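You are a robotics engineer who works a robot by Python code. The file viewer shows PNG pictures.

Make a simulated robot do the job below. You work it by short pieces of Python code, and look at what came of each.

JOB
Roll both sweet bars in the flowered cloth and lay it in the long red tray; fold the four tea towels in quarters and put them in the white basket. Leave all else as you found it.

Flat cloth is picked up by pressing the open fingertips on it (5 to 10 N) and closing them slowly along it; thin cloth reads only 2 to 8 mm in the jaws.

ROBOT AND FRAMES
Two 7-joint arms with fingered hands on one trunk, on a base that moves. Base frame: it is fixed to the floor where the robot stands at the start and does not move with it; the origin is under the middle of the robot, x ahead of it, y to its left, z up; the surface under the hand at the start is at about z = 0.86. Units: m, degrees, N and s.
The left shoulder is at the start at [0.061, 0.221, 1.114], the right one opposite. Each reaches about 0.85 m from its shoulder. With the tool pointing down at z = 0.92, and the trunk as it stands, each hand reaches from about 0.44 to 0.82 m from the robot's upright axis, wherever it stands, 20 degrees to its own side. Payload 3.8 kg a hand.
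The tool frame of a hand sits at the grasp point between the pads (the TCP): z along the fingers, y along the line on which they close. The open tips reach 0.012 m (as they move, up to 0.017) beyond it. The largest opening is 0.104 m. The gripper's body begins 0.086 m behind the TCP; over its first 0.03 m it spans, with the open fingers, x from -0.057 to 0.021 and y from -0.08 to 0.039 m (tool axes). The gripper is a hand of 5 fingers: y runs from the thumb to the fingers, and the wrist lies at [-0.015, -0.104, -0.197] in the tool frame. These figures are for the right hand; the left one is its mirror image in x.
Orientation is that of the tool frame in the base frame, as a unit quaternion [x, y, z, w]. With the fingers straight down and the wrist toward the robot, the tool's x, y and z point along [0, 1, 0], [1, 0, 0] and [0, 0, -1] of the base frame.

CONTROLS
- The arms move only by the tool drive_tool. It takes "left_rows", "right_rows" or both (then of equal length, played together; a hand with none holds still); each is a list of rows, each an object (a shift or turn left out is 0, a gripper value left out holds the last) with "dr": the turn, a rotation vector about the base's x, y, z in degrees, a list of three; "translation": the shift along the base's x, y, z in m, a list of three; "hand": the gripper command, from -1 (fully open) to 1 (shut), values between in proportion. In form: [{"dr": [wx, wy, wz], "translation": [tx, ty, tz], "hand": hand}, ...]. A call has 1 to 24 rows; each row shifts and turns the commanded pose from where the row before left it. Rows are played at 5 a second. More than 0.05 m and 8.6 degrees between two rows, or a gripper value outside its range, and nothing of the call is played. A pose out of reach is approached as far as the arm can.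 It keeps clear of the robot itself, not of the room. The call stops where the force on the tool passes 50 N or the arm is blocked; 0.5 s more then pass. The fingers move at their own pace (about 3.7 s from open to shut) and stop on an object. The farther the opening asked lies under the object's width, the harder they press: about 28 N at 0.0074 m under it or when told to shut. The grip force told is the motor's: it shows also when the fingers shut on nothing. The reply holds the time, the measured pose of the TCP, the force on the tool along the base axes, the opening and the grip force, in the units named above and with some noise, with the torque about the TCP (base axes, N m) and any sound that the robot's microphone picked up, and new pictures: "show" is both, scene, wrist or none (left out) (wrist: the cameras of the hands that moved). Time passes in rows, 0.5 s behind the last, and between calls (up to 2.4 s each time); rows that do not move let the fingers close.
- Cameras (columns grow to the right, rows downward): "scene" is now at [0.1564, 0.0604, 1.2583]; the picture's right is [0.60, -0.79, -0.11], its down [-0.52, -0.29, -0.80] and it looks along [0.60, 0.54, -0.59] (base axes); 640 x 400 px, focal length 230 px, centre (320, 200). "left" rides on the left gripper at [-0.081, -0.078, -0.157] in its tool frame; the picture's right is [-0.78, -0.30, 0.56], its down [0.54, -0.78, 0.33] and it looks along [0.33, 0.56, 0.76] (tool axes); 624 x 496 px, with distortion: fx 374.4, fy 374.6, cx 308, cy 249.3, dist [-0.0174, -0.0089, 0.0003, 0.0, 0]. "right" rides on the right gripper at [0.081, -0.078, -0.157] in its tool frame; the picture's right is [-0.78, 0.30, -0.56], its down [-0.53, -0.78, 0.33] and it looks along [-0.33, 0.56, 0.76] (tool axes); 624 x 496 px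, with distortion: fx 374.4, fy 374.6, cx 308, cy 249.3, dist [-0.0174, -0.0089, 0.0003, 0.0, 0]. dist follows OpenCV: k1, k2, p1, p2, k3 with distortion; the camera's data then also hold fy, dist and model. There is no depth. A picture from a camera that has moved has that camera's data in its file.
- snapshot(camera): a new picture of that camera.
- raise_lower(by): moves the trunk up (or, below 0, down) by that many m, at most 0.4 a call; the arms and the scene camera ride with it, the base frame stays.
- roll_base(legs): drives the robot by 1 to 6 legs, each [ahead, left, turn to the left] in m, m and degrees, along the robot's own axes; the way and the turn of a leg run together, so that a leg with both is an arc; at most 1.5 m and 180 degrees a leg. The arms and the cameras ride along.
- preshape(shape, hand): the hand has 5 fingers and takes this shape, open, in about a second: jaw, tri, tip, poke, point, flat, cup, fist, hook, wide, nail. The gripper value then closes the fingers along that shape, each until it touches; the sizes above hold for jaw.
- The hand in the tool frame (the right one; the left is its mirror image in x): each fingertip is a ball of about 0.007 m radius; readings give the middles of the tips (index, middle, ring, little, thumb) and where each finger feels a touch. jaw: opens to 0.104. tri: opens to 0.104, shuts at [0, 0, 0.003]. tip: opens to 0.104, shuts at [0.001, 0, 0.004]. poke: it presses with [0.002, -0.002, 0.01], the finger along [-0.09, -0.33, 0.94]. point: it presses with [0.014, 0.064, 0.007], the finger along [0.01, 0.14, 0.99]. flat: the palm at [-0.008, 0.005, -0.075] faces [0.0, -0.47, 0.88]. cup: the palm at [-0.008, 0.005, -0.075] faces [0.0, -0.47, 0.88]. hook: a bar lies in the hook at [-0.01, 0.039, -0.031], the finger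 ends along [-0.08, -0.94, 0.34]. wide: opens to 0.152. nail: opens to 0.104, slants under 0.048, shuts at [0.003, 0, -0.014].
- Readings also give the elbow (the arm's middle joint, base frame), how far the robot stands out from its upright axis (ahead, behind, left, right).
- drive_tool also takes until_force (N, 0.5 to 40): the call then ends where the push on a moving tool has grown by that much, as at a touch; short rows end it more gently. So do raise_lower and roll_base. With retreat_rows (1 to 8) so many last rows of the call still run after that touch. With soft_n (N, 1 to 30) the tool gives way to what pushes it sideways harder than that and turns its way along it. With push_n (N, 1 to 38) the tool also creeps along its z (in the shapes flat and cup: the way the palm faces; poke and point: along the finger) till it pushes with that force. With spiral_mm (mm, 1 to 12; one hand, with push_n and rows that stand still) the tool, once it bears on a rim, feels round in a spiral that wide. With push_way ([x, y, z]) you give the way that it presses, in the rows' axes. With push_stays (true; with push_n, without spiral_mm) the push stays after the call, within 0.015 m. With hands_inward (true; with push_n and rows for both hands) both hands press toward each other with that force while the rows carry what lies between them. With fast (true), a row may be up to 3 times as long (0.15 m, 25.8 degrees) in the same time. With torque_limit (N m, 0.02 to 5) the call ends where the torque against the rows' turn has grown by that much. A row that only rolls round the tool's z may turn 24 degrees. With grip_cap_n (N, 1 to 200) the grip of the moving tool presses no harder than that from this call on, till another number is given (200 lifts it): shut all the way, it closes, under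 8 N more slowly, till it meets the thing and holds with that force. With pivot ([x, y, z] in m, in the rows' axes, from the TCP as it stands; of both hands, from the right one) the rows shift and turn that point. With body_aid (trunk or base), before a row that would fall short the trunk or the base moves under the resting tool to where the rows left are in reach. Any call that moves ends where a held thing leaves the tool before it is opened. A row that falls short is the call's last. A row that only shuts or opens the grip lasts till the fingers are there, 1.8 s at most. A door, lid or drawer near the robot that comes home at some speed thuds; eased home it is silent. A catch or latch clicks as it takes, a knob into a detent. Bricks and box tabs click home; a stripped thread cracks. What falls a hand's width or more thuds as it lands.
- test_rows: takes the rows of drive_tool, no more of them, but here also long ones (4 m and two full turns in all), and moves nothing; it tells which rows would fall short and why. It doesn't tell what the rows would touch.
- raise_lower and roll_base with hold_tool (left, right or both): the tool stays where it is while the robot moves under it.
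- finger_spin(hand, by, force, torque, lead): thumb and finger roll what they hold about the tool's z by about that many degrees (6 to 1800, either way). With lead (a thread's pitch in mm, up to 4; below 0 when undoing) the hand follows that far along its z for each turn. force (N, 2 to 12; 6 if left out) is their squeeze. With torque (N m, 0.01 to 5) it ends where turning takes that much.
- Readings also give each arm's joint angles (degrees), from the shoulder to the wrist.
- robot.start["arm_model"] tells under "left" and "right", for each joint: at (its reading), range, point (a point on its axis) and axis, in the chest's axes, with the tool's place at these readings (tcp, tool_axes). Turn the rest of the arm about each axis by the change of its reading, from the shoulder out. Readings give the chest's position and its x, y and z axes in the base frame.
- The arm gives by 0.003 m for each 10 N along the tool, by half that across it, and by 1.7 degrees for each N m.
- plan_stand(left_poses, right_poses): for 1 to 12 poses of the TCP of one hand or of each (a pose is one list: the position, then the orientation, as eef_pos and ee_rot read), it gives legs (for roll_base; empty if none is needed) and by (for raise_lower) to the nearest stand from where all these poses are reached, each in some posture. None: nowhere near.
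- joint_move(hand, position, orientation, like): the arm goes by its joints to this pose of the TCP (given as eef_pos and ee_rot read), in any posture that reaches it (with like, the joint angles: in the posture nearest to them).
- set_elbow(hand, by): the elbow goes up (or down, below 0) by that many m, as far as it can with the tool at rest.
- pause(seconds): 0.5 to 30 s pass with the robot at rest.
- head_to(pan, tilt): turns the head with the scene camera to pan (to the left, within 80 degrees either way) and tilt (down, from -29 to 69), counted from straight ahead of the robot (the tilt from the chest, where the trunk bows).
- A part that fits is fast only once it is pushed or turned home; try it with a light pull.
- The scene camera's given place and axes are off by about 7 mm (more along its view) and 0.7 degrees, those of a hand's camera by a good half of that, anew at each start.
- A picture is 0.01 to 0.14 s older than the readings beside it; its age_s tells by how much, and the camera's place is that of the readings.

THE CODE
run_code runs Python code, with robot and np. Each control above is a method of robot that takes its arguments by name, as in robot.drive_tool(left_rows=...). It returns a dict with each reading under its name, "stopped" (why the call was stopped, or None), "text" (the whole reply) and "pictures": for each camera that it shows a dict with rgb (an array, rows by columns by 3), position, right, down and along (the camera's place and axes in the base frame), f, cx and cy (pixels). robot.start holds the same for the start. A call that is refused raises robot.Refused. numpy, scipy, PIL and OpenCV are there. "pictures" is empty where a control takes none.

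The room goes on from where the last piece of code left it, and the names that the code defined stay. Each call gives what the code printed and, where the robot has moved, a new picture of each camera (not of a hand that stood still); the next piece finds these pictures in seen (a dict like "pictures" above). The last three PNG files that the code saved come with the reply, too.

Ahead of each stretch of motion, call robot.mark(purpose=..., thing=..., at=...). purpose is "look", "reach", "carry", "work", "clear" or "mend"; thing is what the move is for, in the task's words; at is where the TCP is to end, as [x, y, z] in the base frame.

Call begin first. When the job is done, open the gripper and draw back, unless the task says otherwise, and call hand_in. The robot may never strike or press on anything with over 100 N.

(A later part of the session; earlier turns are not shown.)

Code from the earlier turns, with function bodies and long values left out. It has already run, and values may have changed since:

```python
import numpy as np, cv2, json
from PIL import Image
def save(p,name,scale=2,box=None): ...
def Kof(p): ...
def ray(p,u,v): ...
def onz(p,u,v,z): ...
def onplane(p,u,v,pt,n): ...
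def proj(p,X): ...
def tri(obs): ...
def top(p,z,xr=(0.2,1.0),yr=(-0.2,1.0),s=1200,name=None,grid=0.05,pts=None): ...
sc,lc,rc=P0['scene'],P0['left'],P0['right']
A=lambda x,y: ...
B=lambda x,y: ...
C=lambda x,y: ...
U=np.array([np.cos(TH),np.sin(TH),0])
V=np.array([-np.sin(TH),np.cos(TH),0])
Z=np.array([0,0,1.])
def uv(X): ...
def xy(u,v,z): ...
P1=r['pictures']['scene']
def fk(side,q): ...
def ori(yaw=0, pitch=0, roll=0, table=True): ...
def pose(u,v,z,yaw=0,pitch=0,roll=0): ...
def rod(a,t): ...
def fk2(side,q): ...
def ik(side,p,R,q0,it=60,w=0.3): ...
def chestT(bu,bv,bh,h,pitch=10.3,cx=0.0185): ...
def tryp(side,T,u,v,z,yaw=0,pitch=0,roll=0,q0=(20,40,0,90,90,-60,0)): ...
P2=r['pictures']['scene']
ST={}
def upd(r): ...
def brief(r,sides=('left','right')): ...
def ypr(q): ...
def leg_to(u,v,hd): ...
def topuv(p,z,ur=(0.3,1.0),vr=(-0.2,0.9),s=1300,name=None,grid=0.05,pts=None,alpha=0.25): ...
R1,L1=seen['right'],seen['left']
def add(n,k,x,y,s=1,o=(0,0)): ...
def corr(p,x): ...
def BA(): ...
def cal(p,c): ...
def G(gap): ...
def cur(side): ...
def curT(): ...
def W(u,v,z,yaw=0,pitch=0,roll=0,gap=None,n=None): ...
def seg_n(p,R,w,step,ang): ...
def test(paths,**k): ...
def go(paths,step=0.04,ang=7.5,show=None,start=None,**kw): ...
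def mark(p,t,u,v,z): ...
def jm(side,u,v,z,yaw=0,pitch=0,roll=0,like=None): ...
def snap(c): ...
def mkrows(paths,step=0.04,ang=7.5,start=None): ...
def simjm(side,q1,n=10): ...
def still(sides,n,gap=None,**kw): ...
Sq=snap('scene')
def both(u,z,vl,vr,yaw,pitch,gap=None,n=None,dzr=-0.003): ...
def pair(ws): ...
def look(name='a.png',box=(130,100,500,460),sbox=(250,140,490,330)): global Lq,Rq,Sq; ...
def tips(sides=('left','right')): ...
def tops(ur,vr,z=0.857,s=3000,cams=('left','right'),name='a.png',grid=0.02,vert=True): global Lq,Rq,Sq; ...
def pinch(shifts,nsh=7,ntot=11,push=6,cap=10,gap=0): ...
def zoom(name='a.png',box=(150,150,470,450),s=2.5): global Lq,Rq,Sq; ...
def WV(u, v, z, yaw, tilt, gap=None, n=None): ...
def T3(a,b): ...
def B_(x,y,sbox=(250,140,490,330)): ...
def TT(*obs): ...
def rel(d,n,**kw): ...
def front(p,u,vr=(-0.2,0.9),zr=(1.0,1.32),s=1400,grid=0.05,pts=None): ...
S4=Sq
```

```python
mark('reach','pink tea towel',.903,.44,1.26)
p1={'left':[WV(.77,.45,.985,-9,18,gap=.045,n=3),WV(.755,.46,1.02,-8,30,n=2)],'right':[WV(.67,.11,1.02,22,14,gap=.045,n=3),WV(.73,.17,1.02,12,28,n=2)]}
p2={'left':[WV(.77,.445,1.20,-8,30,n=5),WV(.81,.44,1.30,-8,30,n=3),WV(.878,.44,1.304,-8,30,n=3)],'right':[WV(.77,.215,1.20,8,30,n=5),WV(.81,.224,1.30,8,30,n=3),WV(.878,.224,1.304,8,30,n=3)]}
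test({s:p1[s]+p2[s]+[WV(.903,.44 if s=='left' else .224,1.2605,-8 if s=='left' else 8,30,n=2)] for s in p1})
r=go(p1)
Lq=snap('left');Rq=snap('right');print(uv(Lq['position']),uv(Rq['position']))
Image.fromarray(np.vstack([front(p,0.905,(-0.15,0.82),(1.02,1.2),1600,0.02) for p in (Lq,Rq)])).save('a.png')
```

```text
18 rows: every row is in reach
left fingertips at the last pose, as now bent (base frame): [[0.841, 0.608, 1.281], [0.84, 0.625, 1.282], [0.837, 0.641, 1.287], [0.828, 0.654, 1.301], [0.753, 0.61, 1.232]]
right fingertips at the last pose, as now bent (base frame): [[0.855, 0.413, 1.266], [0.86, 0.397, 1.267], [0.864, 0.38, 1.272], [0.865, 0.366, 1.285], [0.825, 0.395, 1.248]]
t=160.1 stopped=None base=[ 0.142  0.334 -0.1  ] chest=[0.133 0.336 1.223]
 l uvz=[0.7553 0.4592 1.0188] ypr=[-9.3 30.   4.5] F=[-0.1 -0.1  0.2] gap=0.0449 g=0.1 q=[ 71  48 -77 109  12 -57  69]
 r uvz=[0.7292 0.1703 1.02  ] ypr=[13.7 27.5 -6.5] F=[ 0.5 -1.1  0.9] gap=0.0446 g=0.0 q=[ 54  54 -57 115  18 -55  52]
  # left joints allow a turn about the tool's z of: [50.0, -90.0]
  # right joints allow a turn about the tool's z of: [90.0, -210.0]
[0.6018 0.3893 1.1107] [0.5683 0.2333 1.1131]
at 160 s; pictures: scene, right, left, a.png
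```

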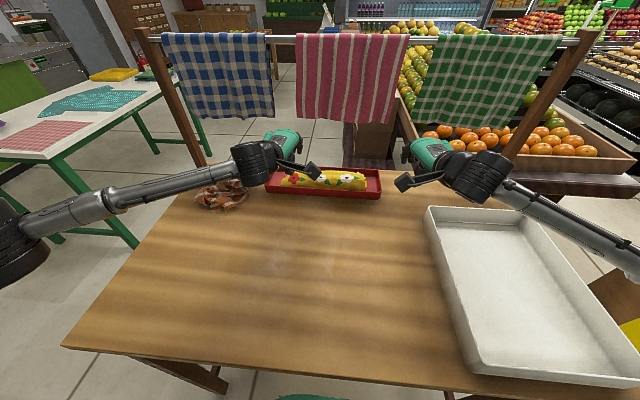

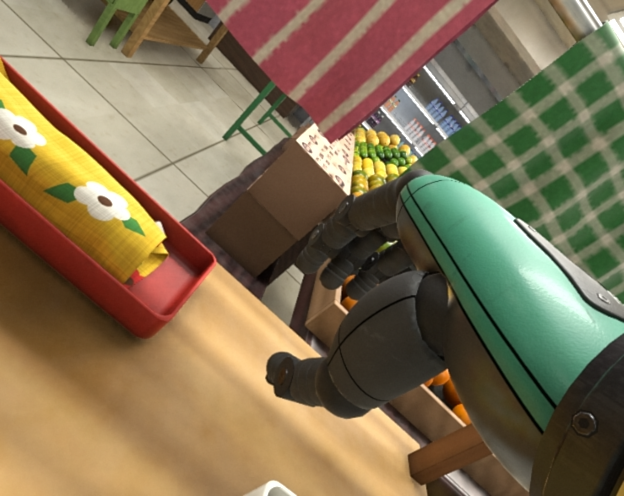

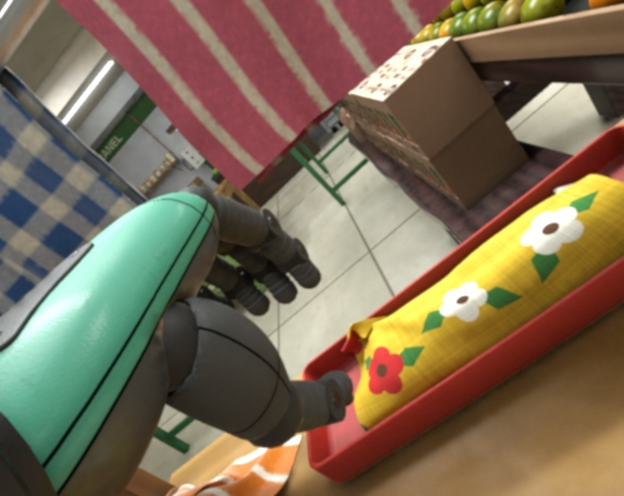

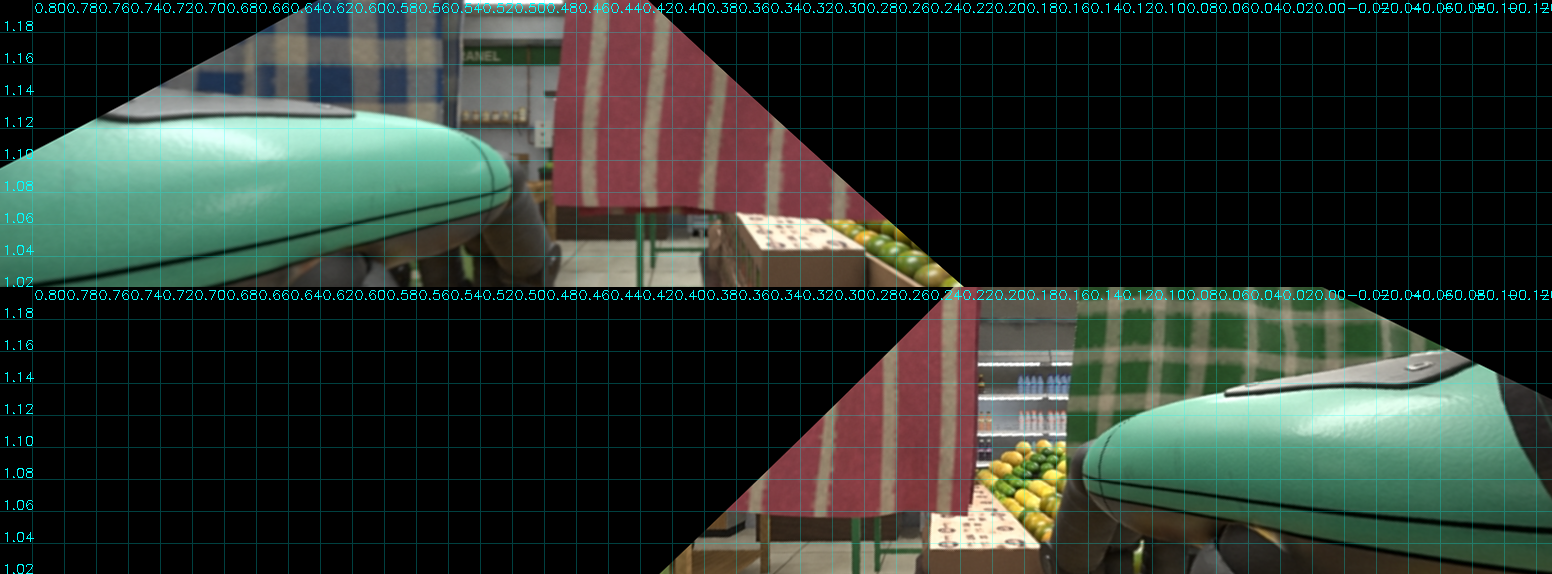

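```python
p2={'left':[WV(.77,.445,1.20,-8,28,n=5),WV(.81,.44,1.30,-8,26,n=3),WV(.886,.44,1.298,-8,26,n=3)],'right':[WV(.77,.215,1.20,8,28,n=5),WV(.81,.224,1.30,8,26,n=3),WV(.886,.224,1.298,8,26,n=3)]}
test({s:p2[s]+[WV(.903,.44 if s=='left' else .224,1.2605,-8 if s=='left' else 8,26,n=2)] for s in p1})
r=go(p2); look(sbox=(230,0,470,150))
Image.fromarray(np.vstack([front(p,0.905,(0.12,0.56),(1.2,1.32),3200,0.01,tips()) for p in (Lq,Rq,Sq)])).save('c.png')
```

```text
13 rows: every row is in reach
left fingertips at the last pose, as now bent (base frame): [[0.825, 0.608, 1.27], [0.823, 0.624, 1.271], [0.82, 0.641, 1.275], [0.817, 0.654, 1.288], [0.77, 0.611, 1.245]]
right fingertips at the last pose, as now bent (base frame): [[0.866, 0.416, 1.269], [0.87, 0.4, 1.27], [0.875, 0.384, 1.275], [0.876, 0.369, 1.287], [0.815, 0.391, 1.244]]
t=162.8 stopped=None base=[ 0.142  0.334 -0.1  ] chest=[0.134 0.336 1.224]
 l uvz=[0.8854 0.4402 1.2985] ypr=[-9.  25.4  4.1] F=[-0.   0.3  0.4] gap=0.0449 g=0.1 q=[104  17 -65  53  50 -62  26]
 r uvz=[0.887  0.224  1.2977] ypr=[ 9.  25.6 -3.9] F=[ 0.3 -0.9  0.5] gap=0.0446 g=0.1 q=[ 98  14 -51  53  40 -66  21]
  # left joints allow a turn about the tool's z of: [40.0, -50.0]
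  # right joints allow a turn about the tool's z of: [50.0, -40.0]
at 163 s; pictures: scene, right, left, a.png, b.png, c.png
```

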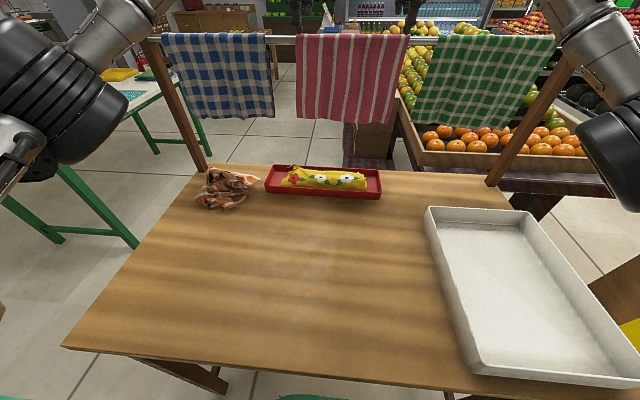

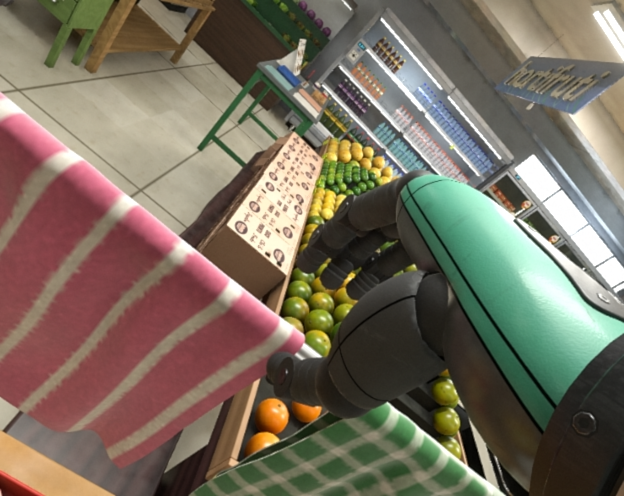

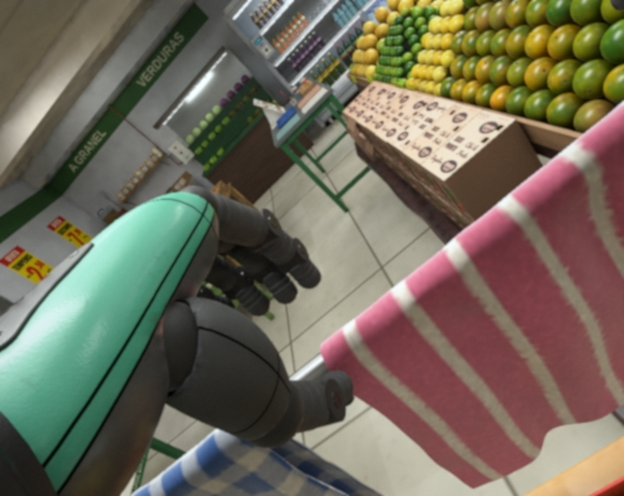

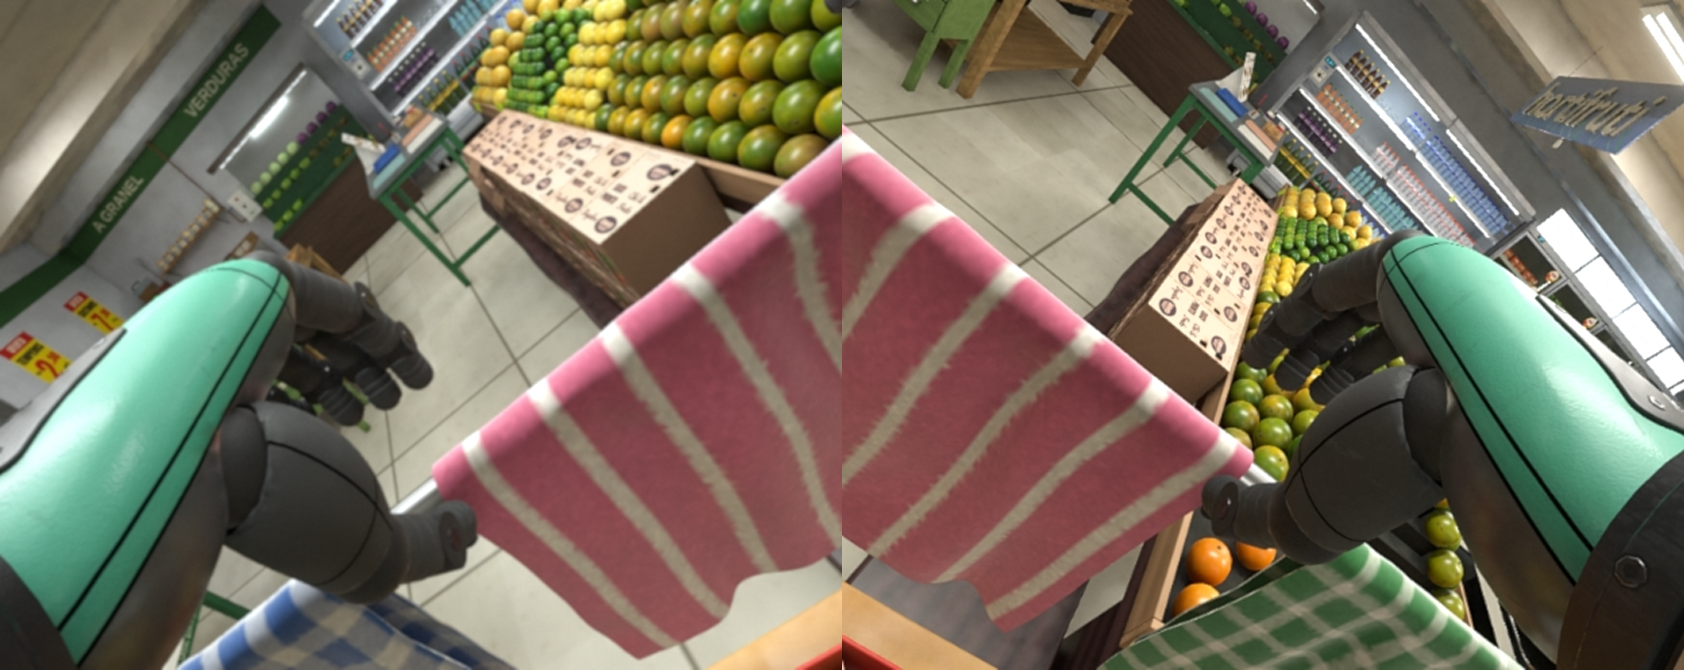

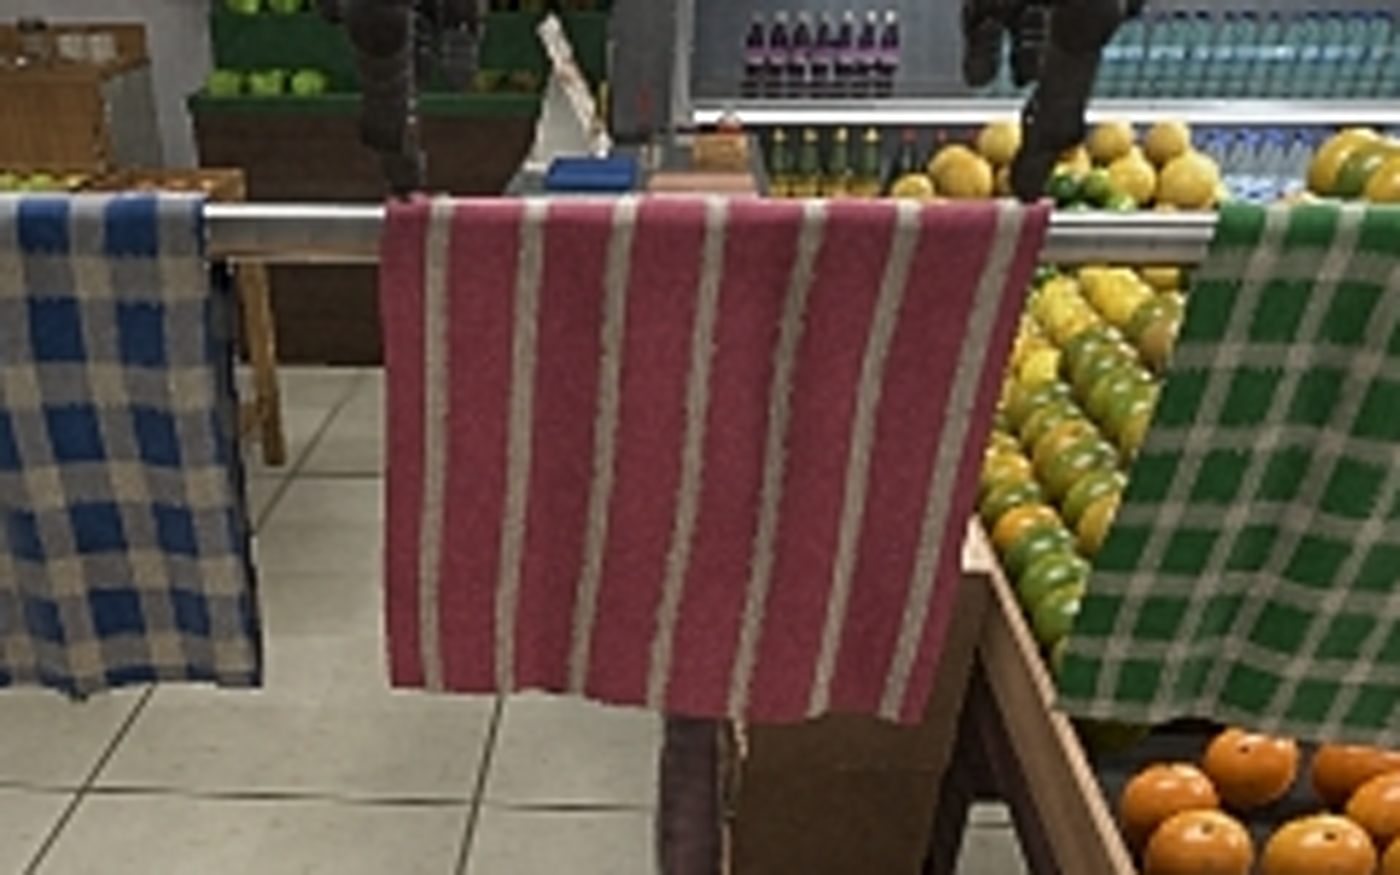

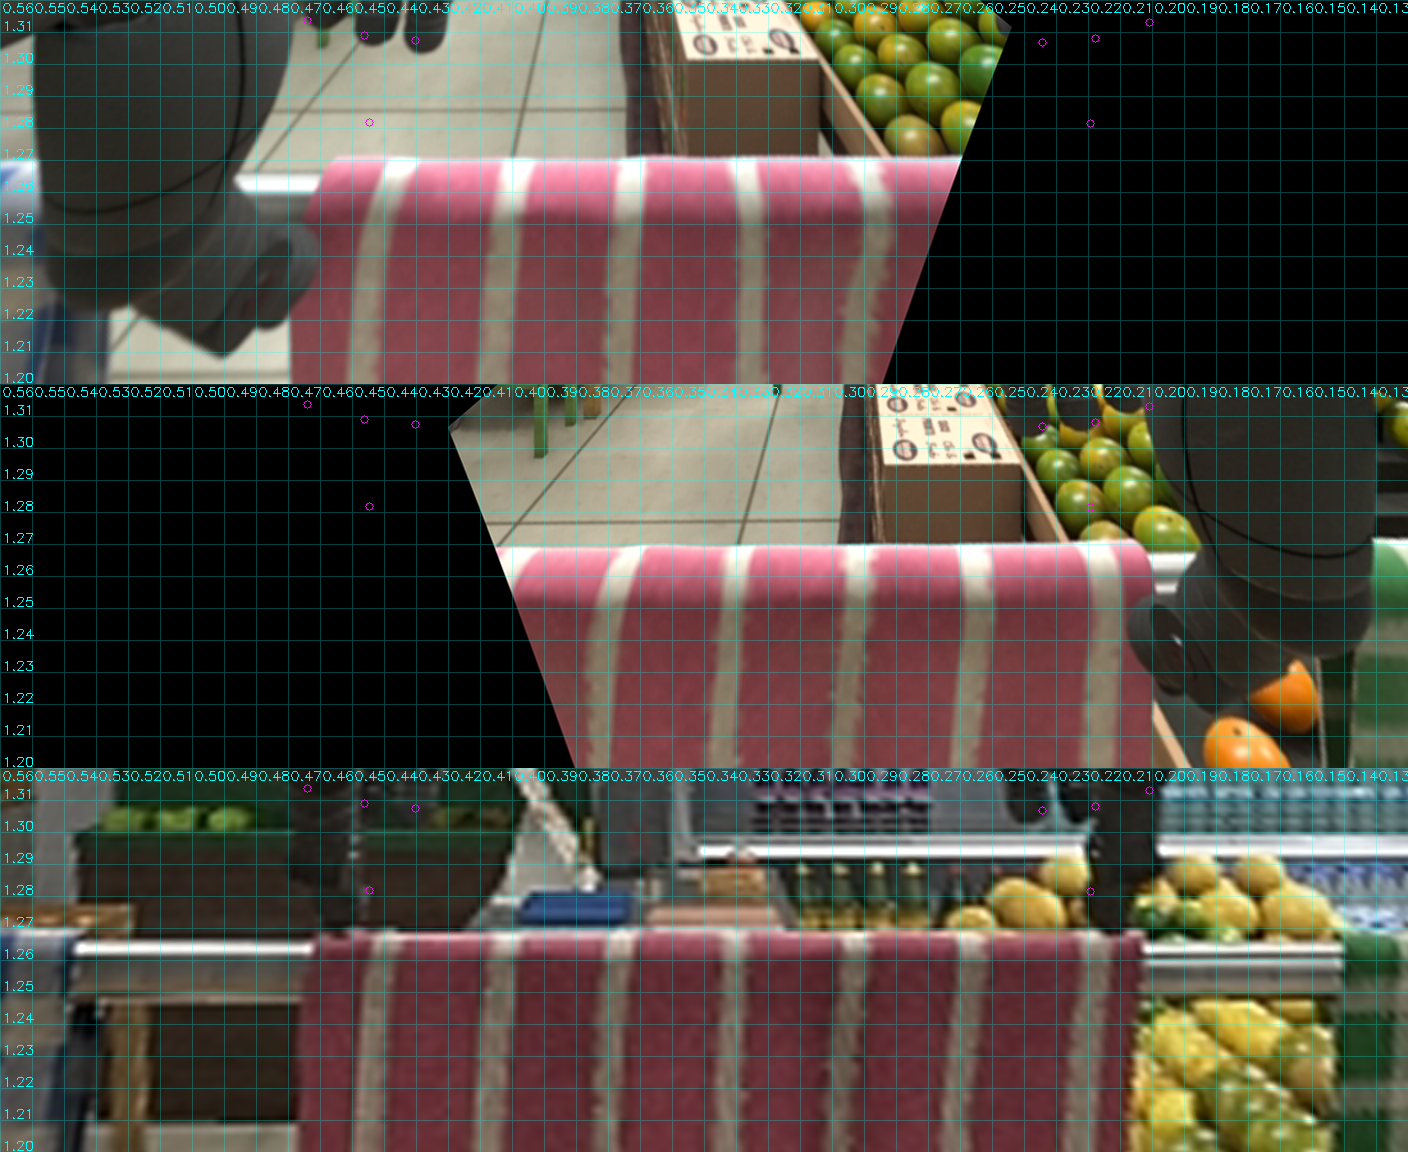

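```python
r=go({'left':[WV(.901,.44,1.2625,-8,26,n=4),WV(.901,.44,1.2625,-8,26,gap=0,n=2)],'right':[WV(.901,.224,1.2625,8,26,n=4),WV(.901,.224,1.2625,8,26,gap=0,n=2)]},grip_cap_n=8)
for s in('left','right'): print(ST[s+'_fingertips'])
zoom()
```

```text
t=167.0 stopped=None base=[ 0.142  0.334 -0.1  ] chest=[0.131 0.336 1.224]
 l uvz=[0.8992 0.4403 1.2653] ypr=[-8.8 26.1  3.7] F=[1.9 0.9 4.6] gap=0.0099 g=4.5 q=[100  17 -66  52  48 -58  27]
 r uvz=[0.8973 0.2249 1.2682] ypr=[ 9.1 26.3 -4. ] F=[-3.5 -0.8  7. ] gap=0.0057 g=8.3 q=[ 95  14 -52  53  38 -62  22]
  # left_mean force: [2.6, 1.52, 4.21]
  # left_touch: [-, [0.0102, 0.008, 0.0066], [0.0256, 0.0038, 0.005], -, -]
  # right_mean force: [-3.18, -1.87, 6.9]
  # left joints allow a turn about the tool's z of: [40.0, -50.0]
  # right joints allow a turn about the tool's z of: [50.0, -40.0]
[[-0.0078, 0.0167, 0.005], [0.0116, 0.0136, 0.0052], [0.0271, 0.0077, -0.0002], [0.0427, 0.0082, -0.0113], [-0.0007, -0.0132, 0.004]]
[[0.0058, 0.0121, 0.0033], [-0.0113, 0.0116, 0.0029], [-0.0271, 0.0089, 0.0005], [-0.0427, 0.0093, -0.0116], [-0.0001, -0.0041, 0.0022]]
at 168 s; pictures: scene, right, left, a.png
```

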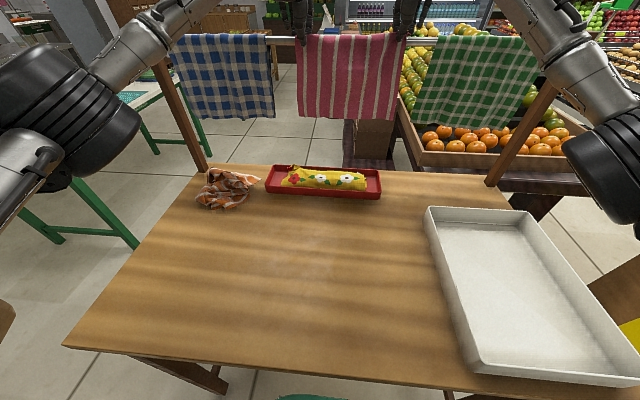

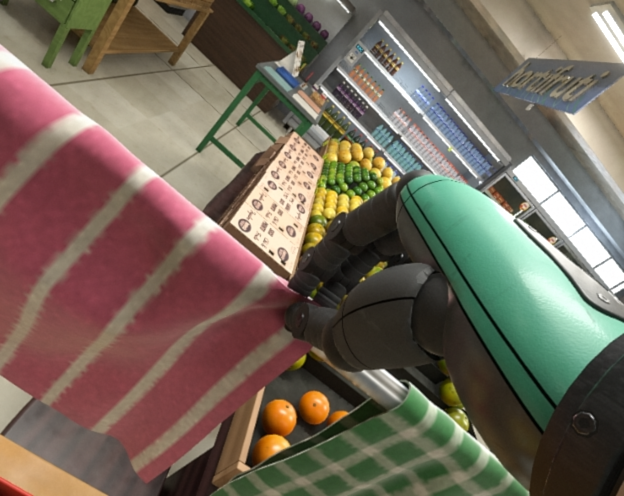

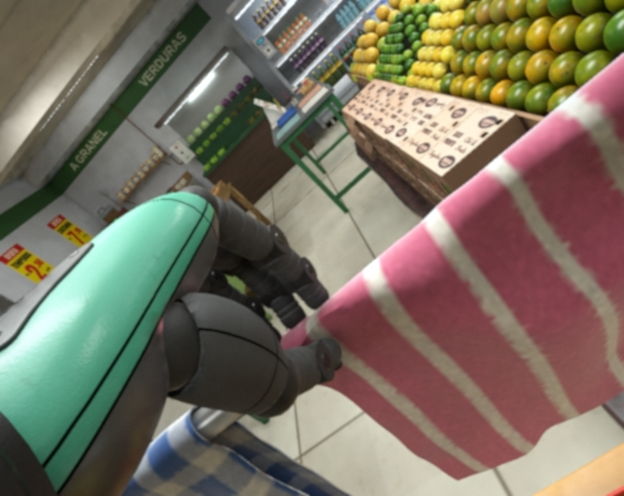

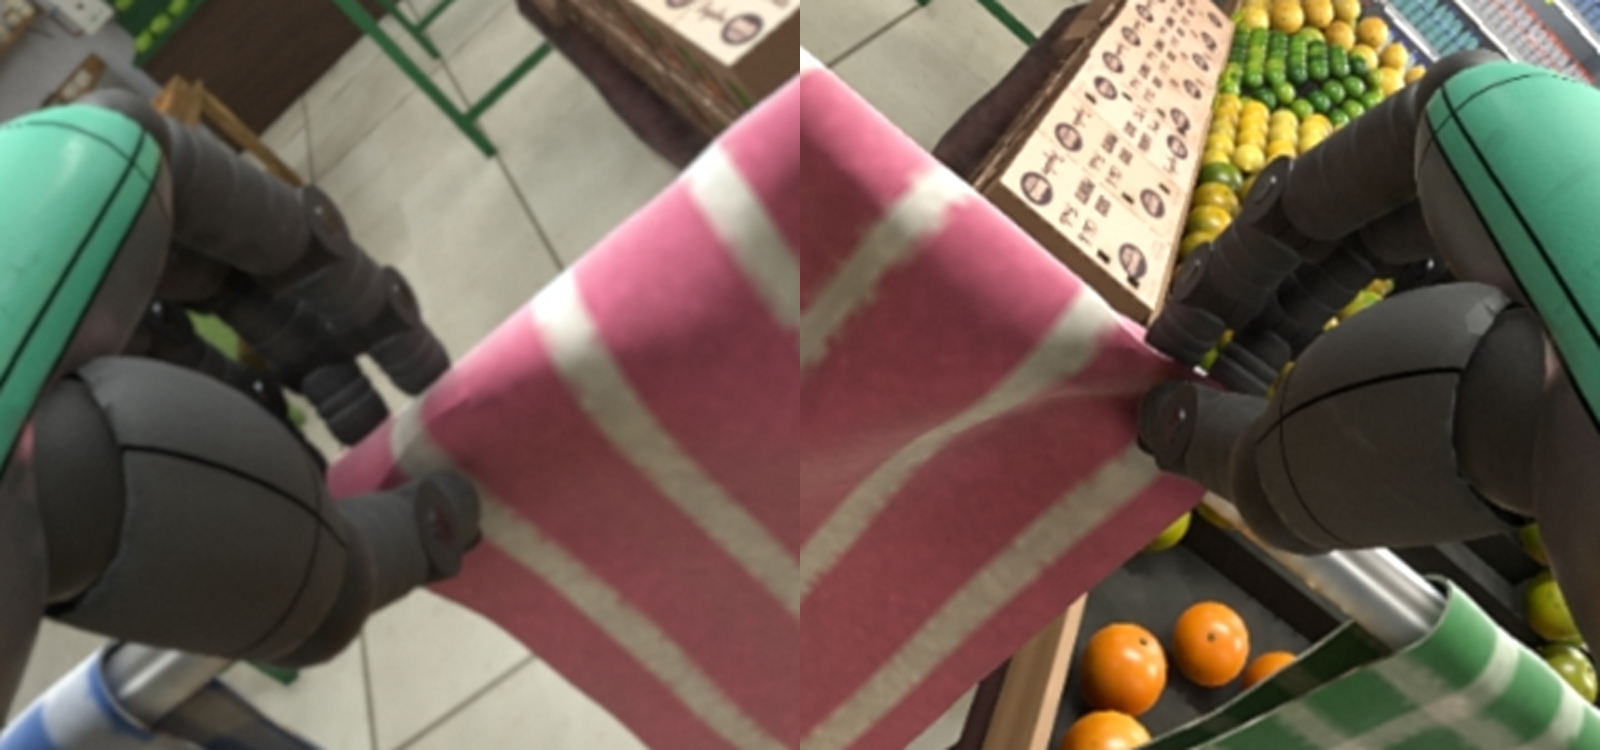

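```python
mark('carry','pink tea towel',.62,.46,.875)
r=go({'left':[WV(.895,.44,1.275,-8,26,n=7),WV(.888,.44,1.29,-8,26,n=4)],'right':[WV(.895,.224,1.275,8,26,n=7),WV(.888,.224,1.29,8,26,n=4)]},grip_cap_n=10)
for s in('left','right'): print(ST[s+'_fingertips'])
zoom(); save(Sq,'b.png',6,(230,0,470,150))
```

```text
t=170.6 stopped=None base=[ 0.142  0.334 -0.1  ] chest=[0.133 0.336 1.224]
 l uvz=[0.8897 0.439  1.2873] ypr=[-9.  25.6  4.2] F=[0.  0.2 0.1] gap=0.0092 g=10.3 q=[103  17 -65  53  49 -62  26]
 r uvz=[0.8912 0.2227 1.285 ] ypr=[ 8.6 25.5 -3.8] F=[ 0.7 -1.   0.7] gap=0.0048 g=10.3 q=[ 97  14 -51  53  39 -65  21]
  # left joints allow a turn about the tool's z of: [40.0, -50.0]
  # right joints allow a turn about the tool's z of: [50.0, -40.0]
[[-0.0061, 0.0097, 0.0033], [0.0108, 0.0088, 0.0036], [0.0273, 0.0057, -0.0007], [0.0431, 0.0085, -0.0121], [-0.0008, -0.0055, 0.0012]]
[[0.0058, 0.0121, 0.0033], [-0.0113, 0.0119, 0.0044], [-0.0271, 0.0089, 0.0005], [-0.0427, 0.0093, -0.0116], [0.0009, -0.0032, 0.0023]]
at 171 s; pictures: scene, right, left, a.png, b.png
```

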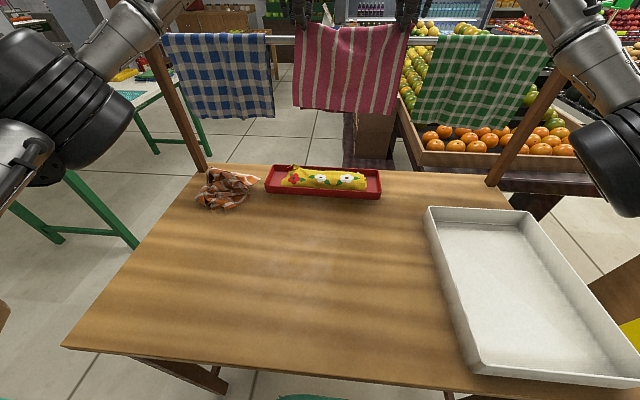

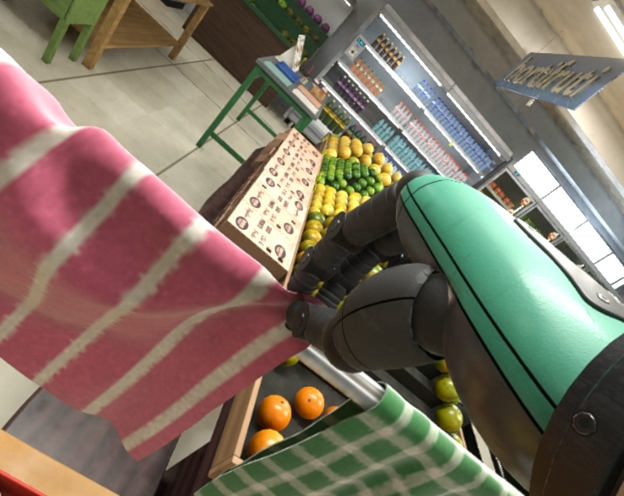

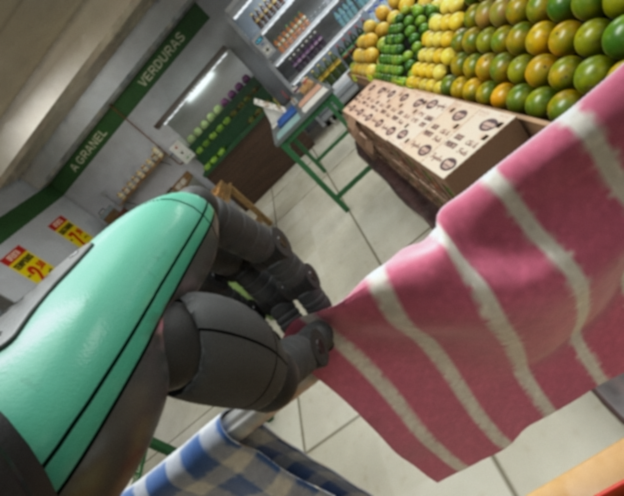

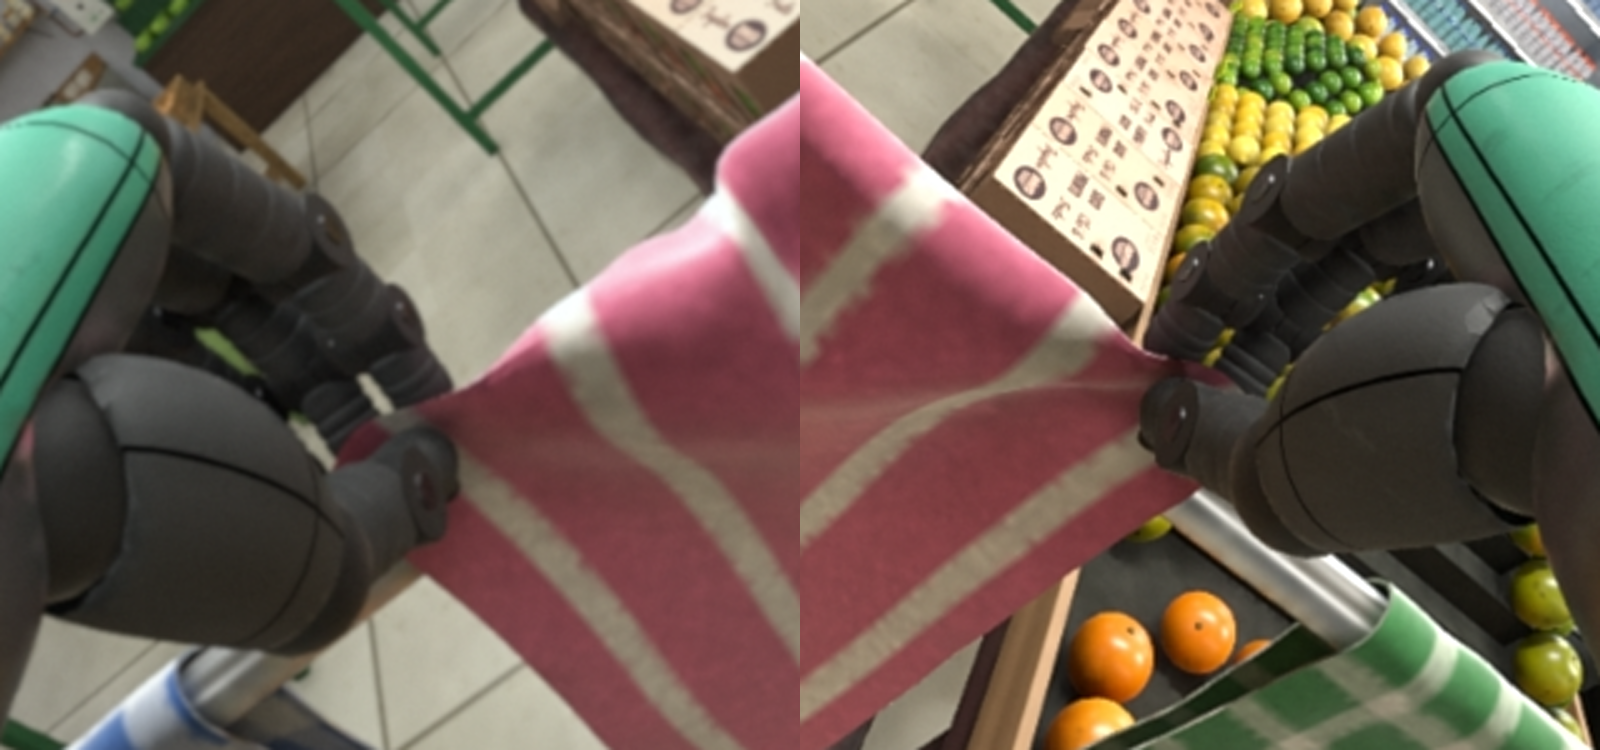

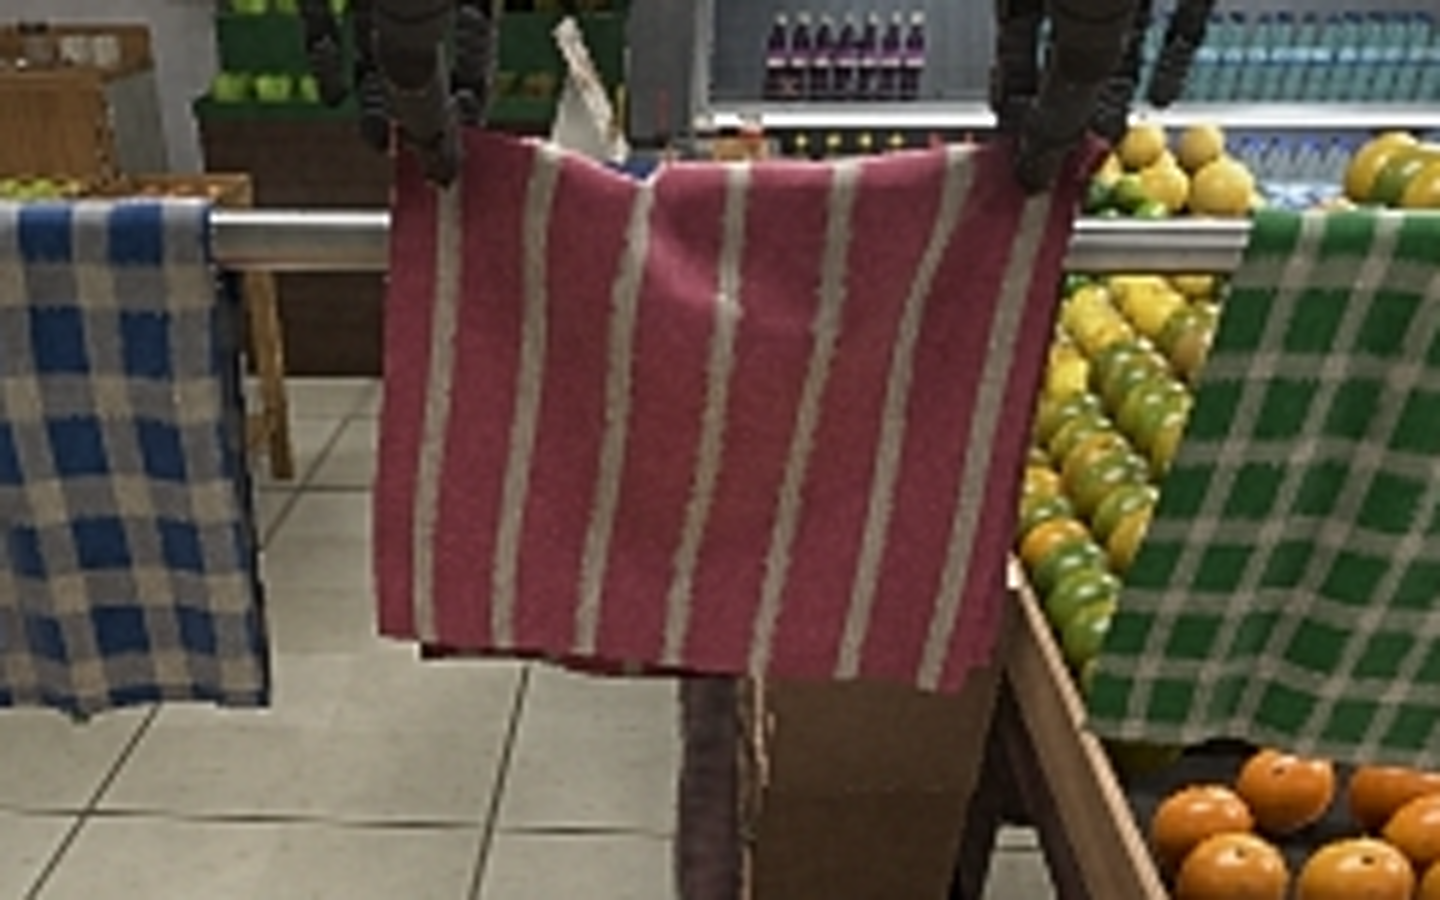

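```python
def PR(u,z,tilt,hw=.111,vc=.332,yaw=8,gap=None,n=None,dz=0.0): return WV(u,vc+hw,z,-yaw,tilt,gap,n),WV(u,vc-hw,z+dz,yaw,tilt,gap,n)
pa=pair([PR(.86,1.34,26,n=3),PR(.79,1.39,26,n=3),PR(.72,1.39,24,n=3)])
pb=pair([PR(.62,1.25,12,n=5),PR(.525,1.10,0,n=5)])
pc=pair([PR(.55,1.06,0,n=3),PR(.745,.88,0,n=10)])
test({s:pa[s]+pb[s]+pc[s] for s in pa})
r=go(pa); look(sbox=(200,0,500,200))
```

```text
32 rows: every row is in reach
left fingertips at the last pose, as now bent (base frame): [[0.651, 0.578, 0.877], [0.649, 0.595, 0.877], [0.645, 0.61, 0.881], [0.646, 0.626, 0.892], [0.636, 0.582, 0.879]]
right fingertips at the last pose, as now bent (base frame): [[0.695, 0.376, 0.877], [0.7, 0.36, 0.876], [0.703, 0.344, 0.88], [0.709, 0.329, 0.892], [0.682, 0.366, 0.878]]
t=174.8 stopped=None base=[ 0.142  0.334 -0.1  ] chest=[0.134 0.336 1.222]
 l uvz=[0.7192 0.4418 1.3903] ypr=[-8.4 23.6  3.5] F=[0.  0.2 0. ] gap=0.0092 g=9.8 q=[112  31 -60  86  58 -89  39]
 r uvz=[0.7207 0.2201 1.39  ] ypr=[ 8.8 23.6 -3.7] F=[ 0.4 -0.7  0.6] gap=0.0048 g=10.1 q=[104  27 -47  86  49 -95  33]
  # left joints allow a turn about the tool's z of: [90.0, -100.0]
  # right joints allow a turn about the tool's z of: [100.0, -90.0]
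at 175 s; pictures: scene, right, left, a.png, b.png
```

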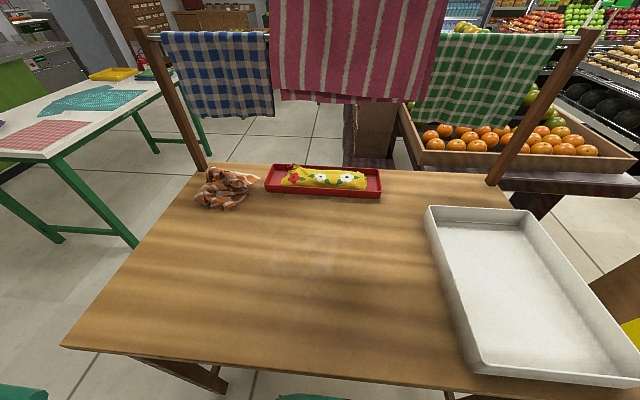

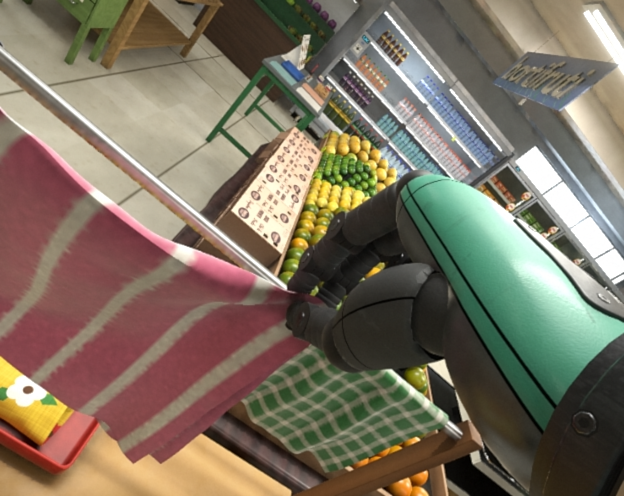

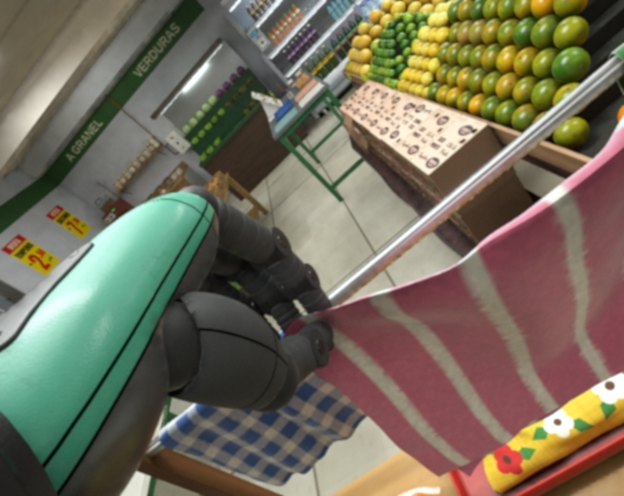

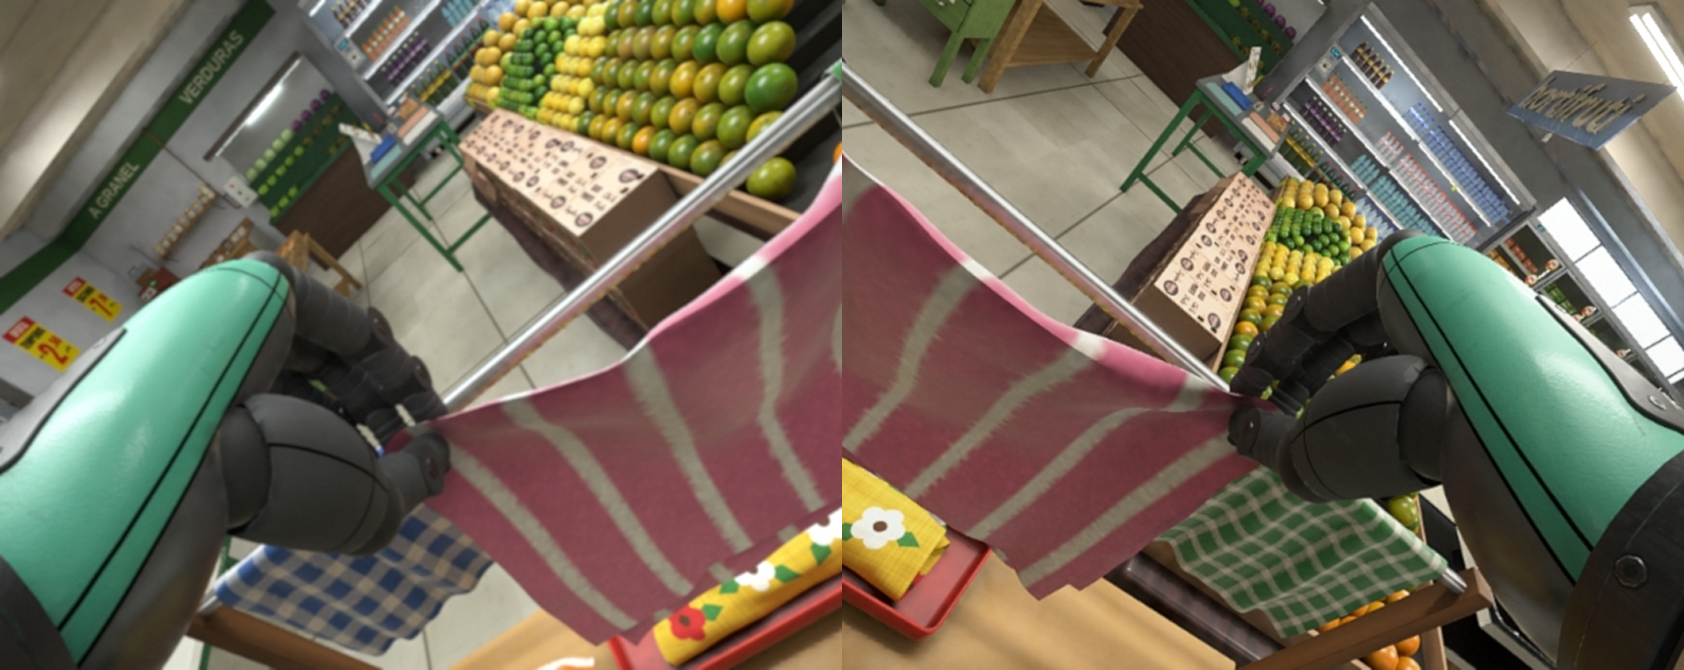

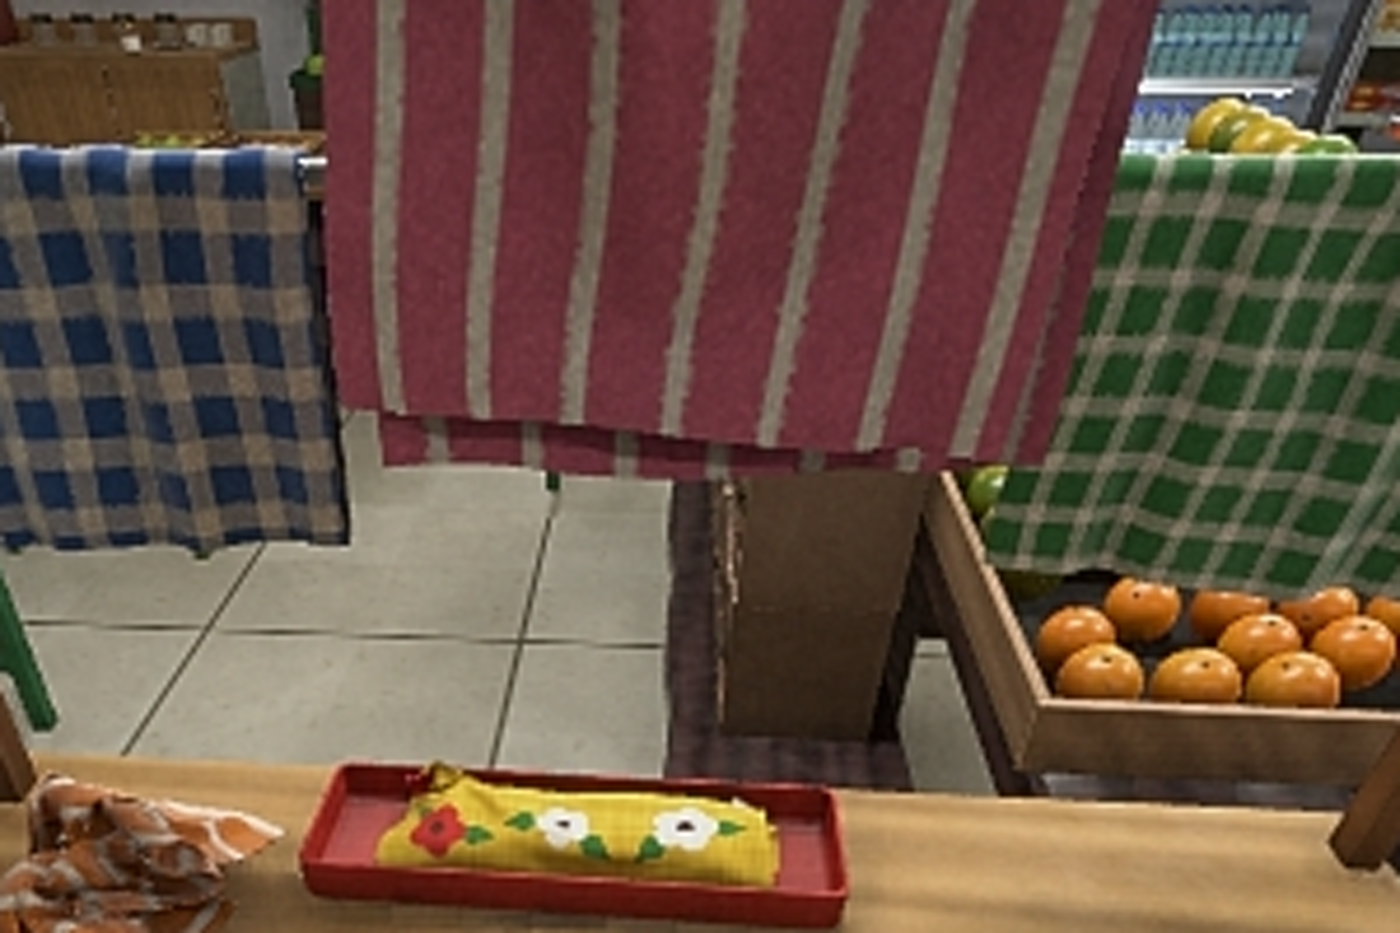

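```python
for px in [(382,465),(640,477),(1045,465),(345,408),(1015,458)]:
    print(uv(onplane(Sq,*B_(*px,sbox=(200,0,500,200)),xy(.73,0,0),U)))
pb=pair([PR(.62,1.25,12,hw=.113,n=5),PR(.52,1.10,0,hw=.113,n=5),PR(.525,1.075,0,hw=.113,n=2)])
pc=pair([PR(.56,1.045,0,hw=.113,n=3),PR(.66,.96,0,hw=.113,n=7),PR(.725,.905,0,hw=.113,n=5),PR(.745,.882,0,hw=.113,n=3)])
r=go(pb); r=go(pc); look(sbox=(200,140,460,340))
```

```text
[0.73   0.4674 1.1809]
[0.73   0.3552 1.179 ]
[0.73   0.1895 1.1885]
[0.73   0.4803 1.204 ]
[0.73   0.2021 1.191 ]
t=179.0 stopped=None base=[ 0.142  0.334 -0.1  ] chest=[0.133 0.336 1.224]
 l uvz=[0.5246 0.4452 1.0746] ypr=[-8. -0.  0.] F=[-0.1  0.2 -0.2] gap=0.0092 g=9.7 q=[ 82  57 -68 140  60 -91  70]
 r uvz=[0.5245 0.2197 1.0747] ypr=[ 7.7 -0.   0. ] F=[-0.  -0.2 -0.1] gap=0.0048 g=10.4 q=[ 67  53 -52 141  56 -98  65]
  # left joints allow a turn about the tool's z of: [230.0, -130.0]
  # right joints allow a turn about the tool's z of: [130.0, -230.0]
t=183.2 stopped=None base=[ 0.142  0.334 -0.1  ] chest=[0.133 0.336 1.224]
 l uvz=[0.7448 0.4455 0.8821] ypr=[-8.1 -0.2  0. ] F=[ 0.1  0.2 -0.2] gap=0.0092 g=9.6 q=[ 70  35 -80  85  44 -58  50]
 r uvz=[0.7446 0.2196 0.8817] ypr=[ 8.4 -0.   0.3] F=[ 0.3 -0.3  0. ] gap=0.0048 g=9.7 q=[ 60  34 -65  85  38 -62  42]
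  # left joints allow a turn about the tool's z of: [90.0, -100.0]
  # right joints allow a turn about the tool's z of: [100.0, -90.0]
at 183 s; pictures: scene, right, left, a.png, b.png
```

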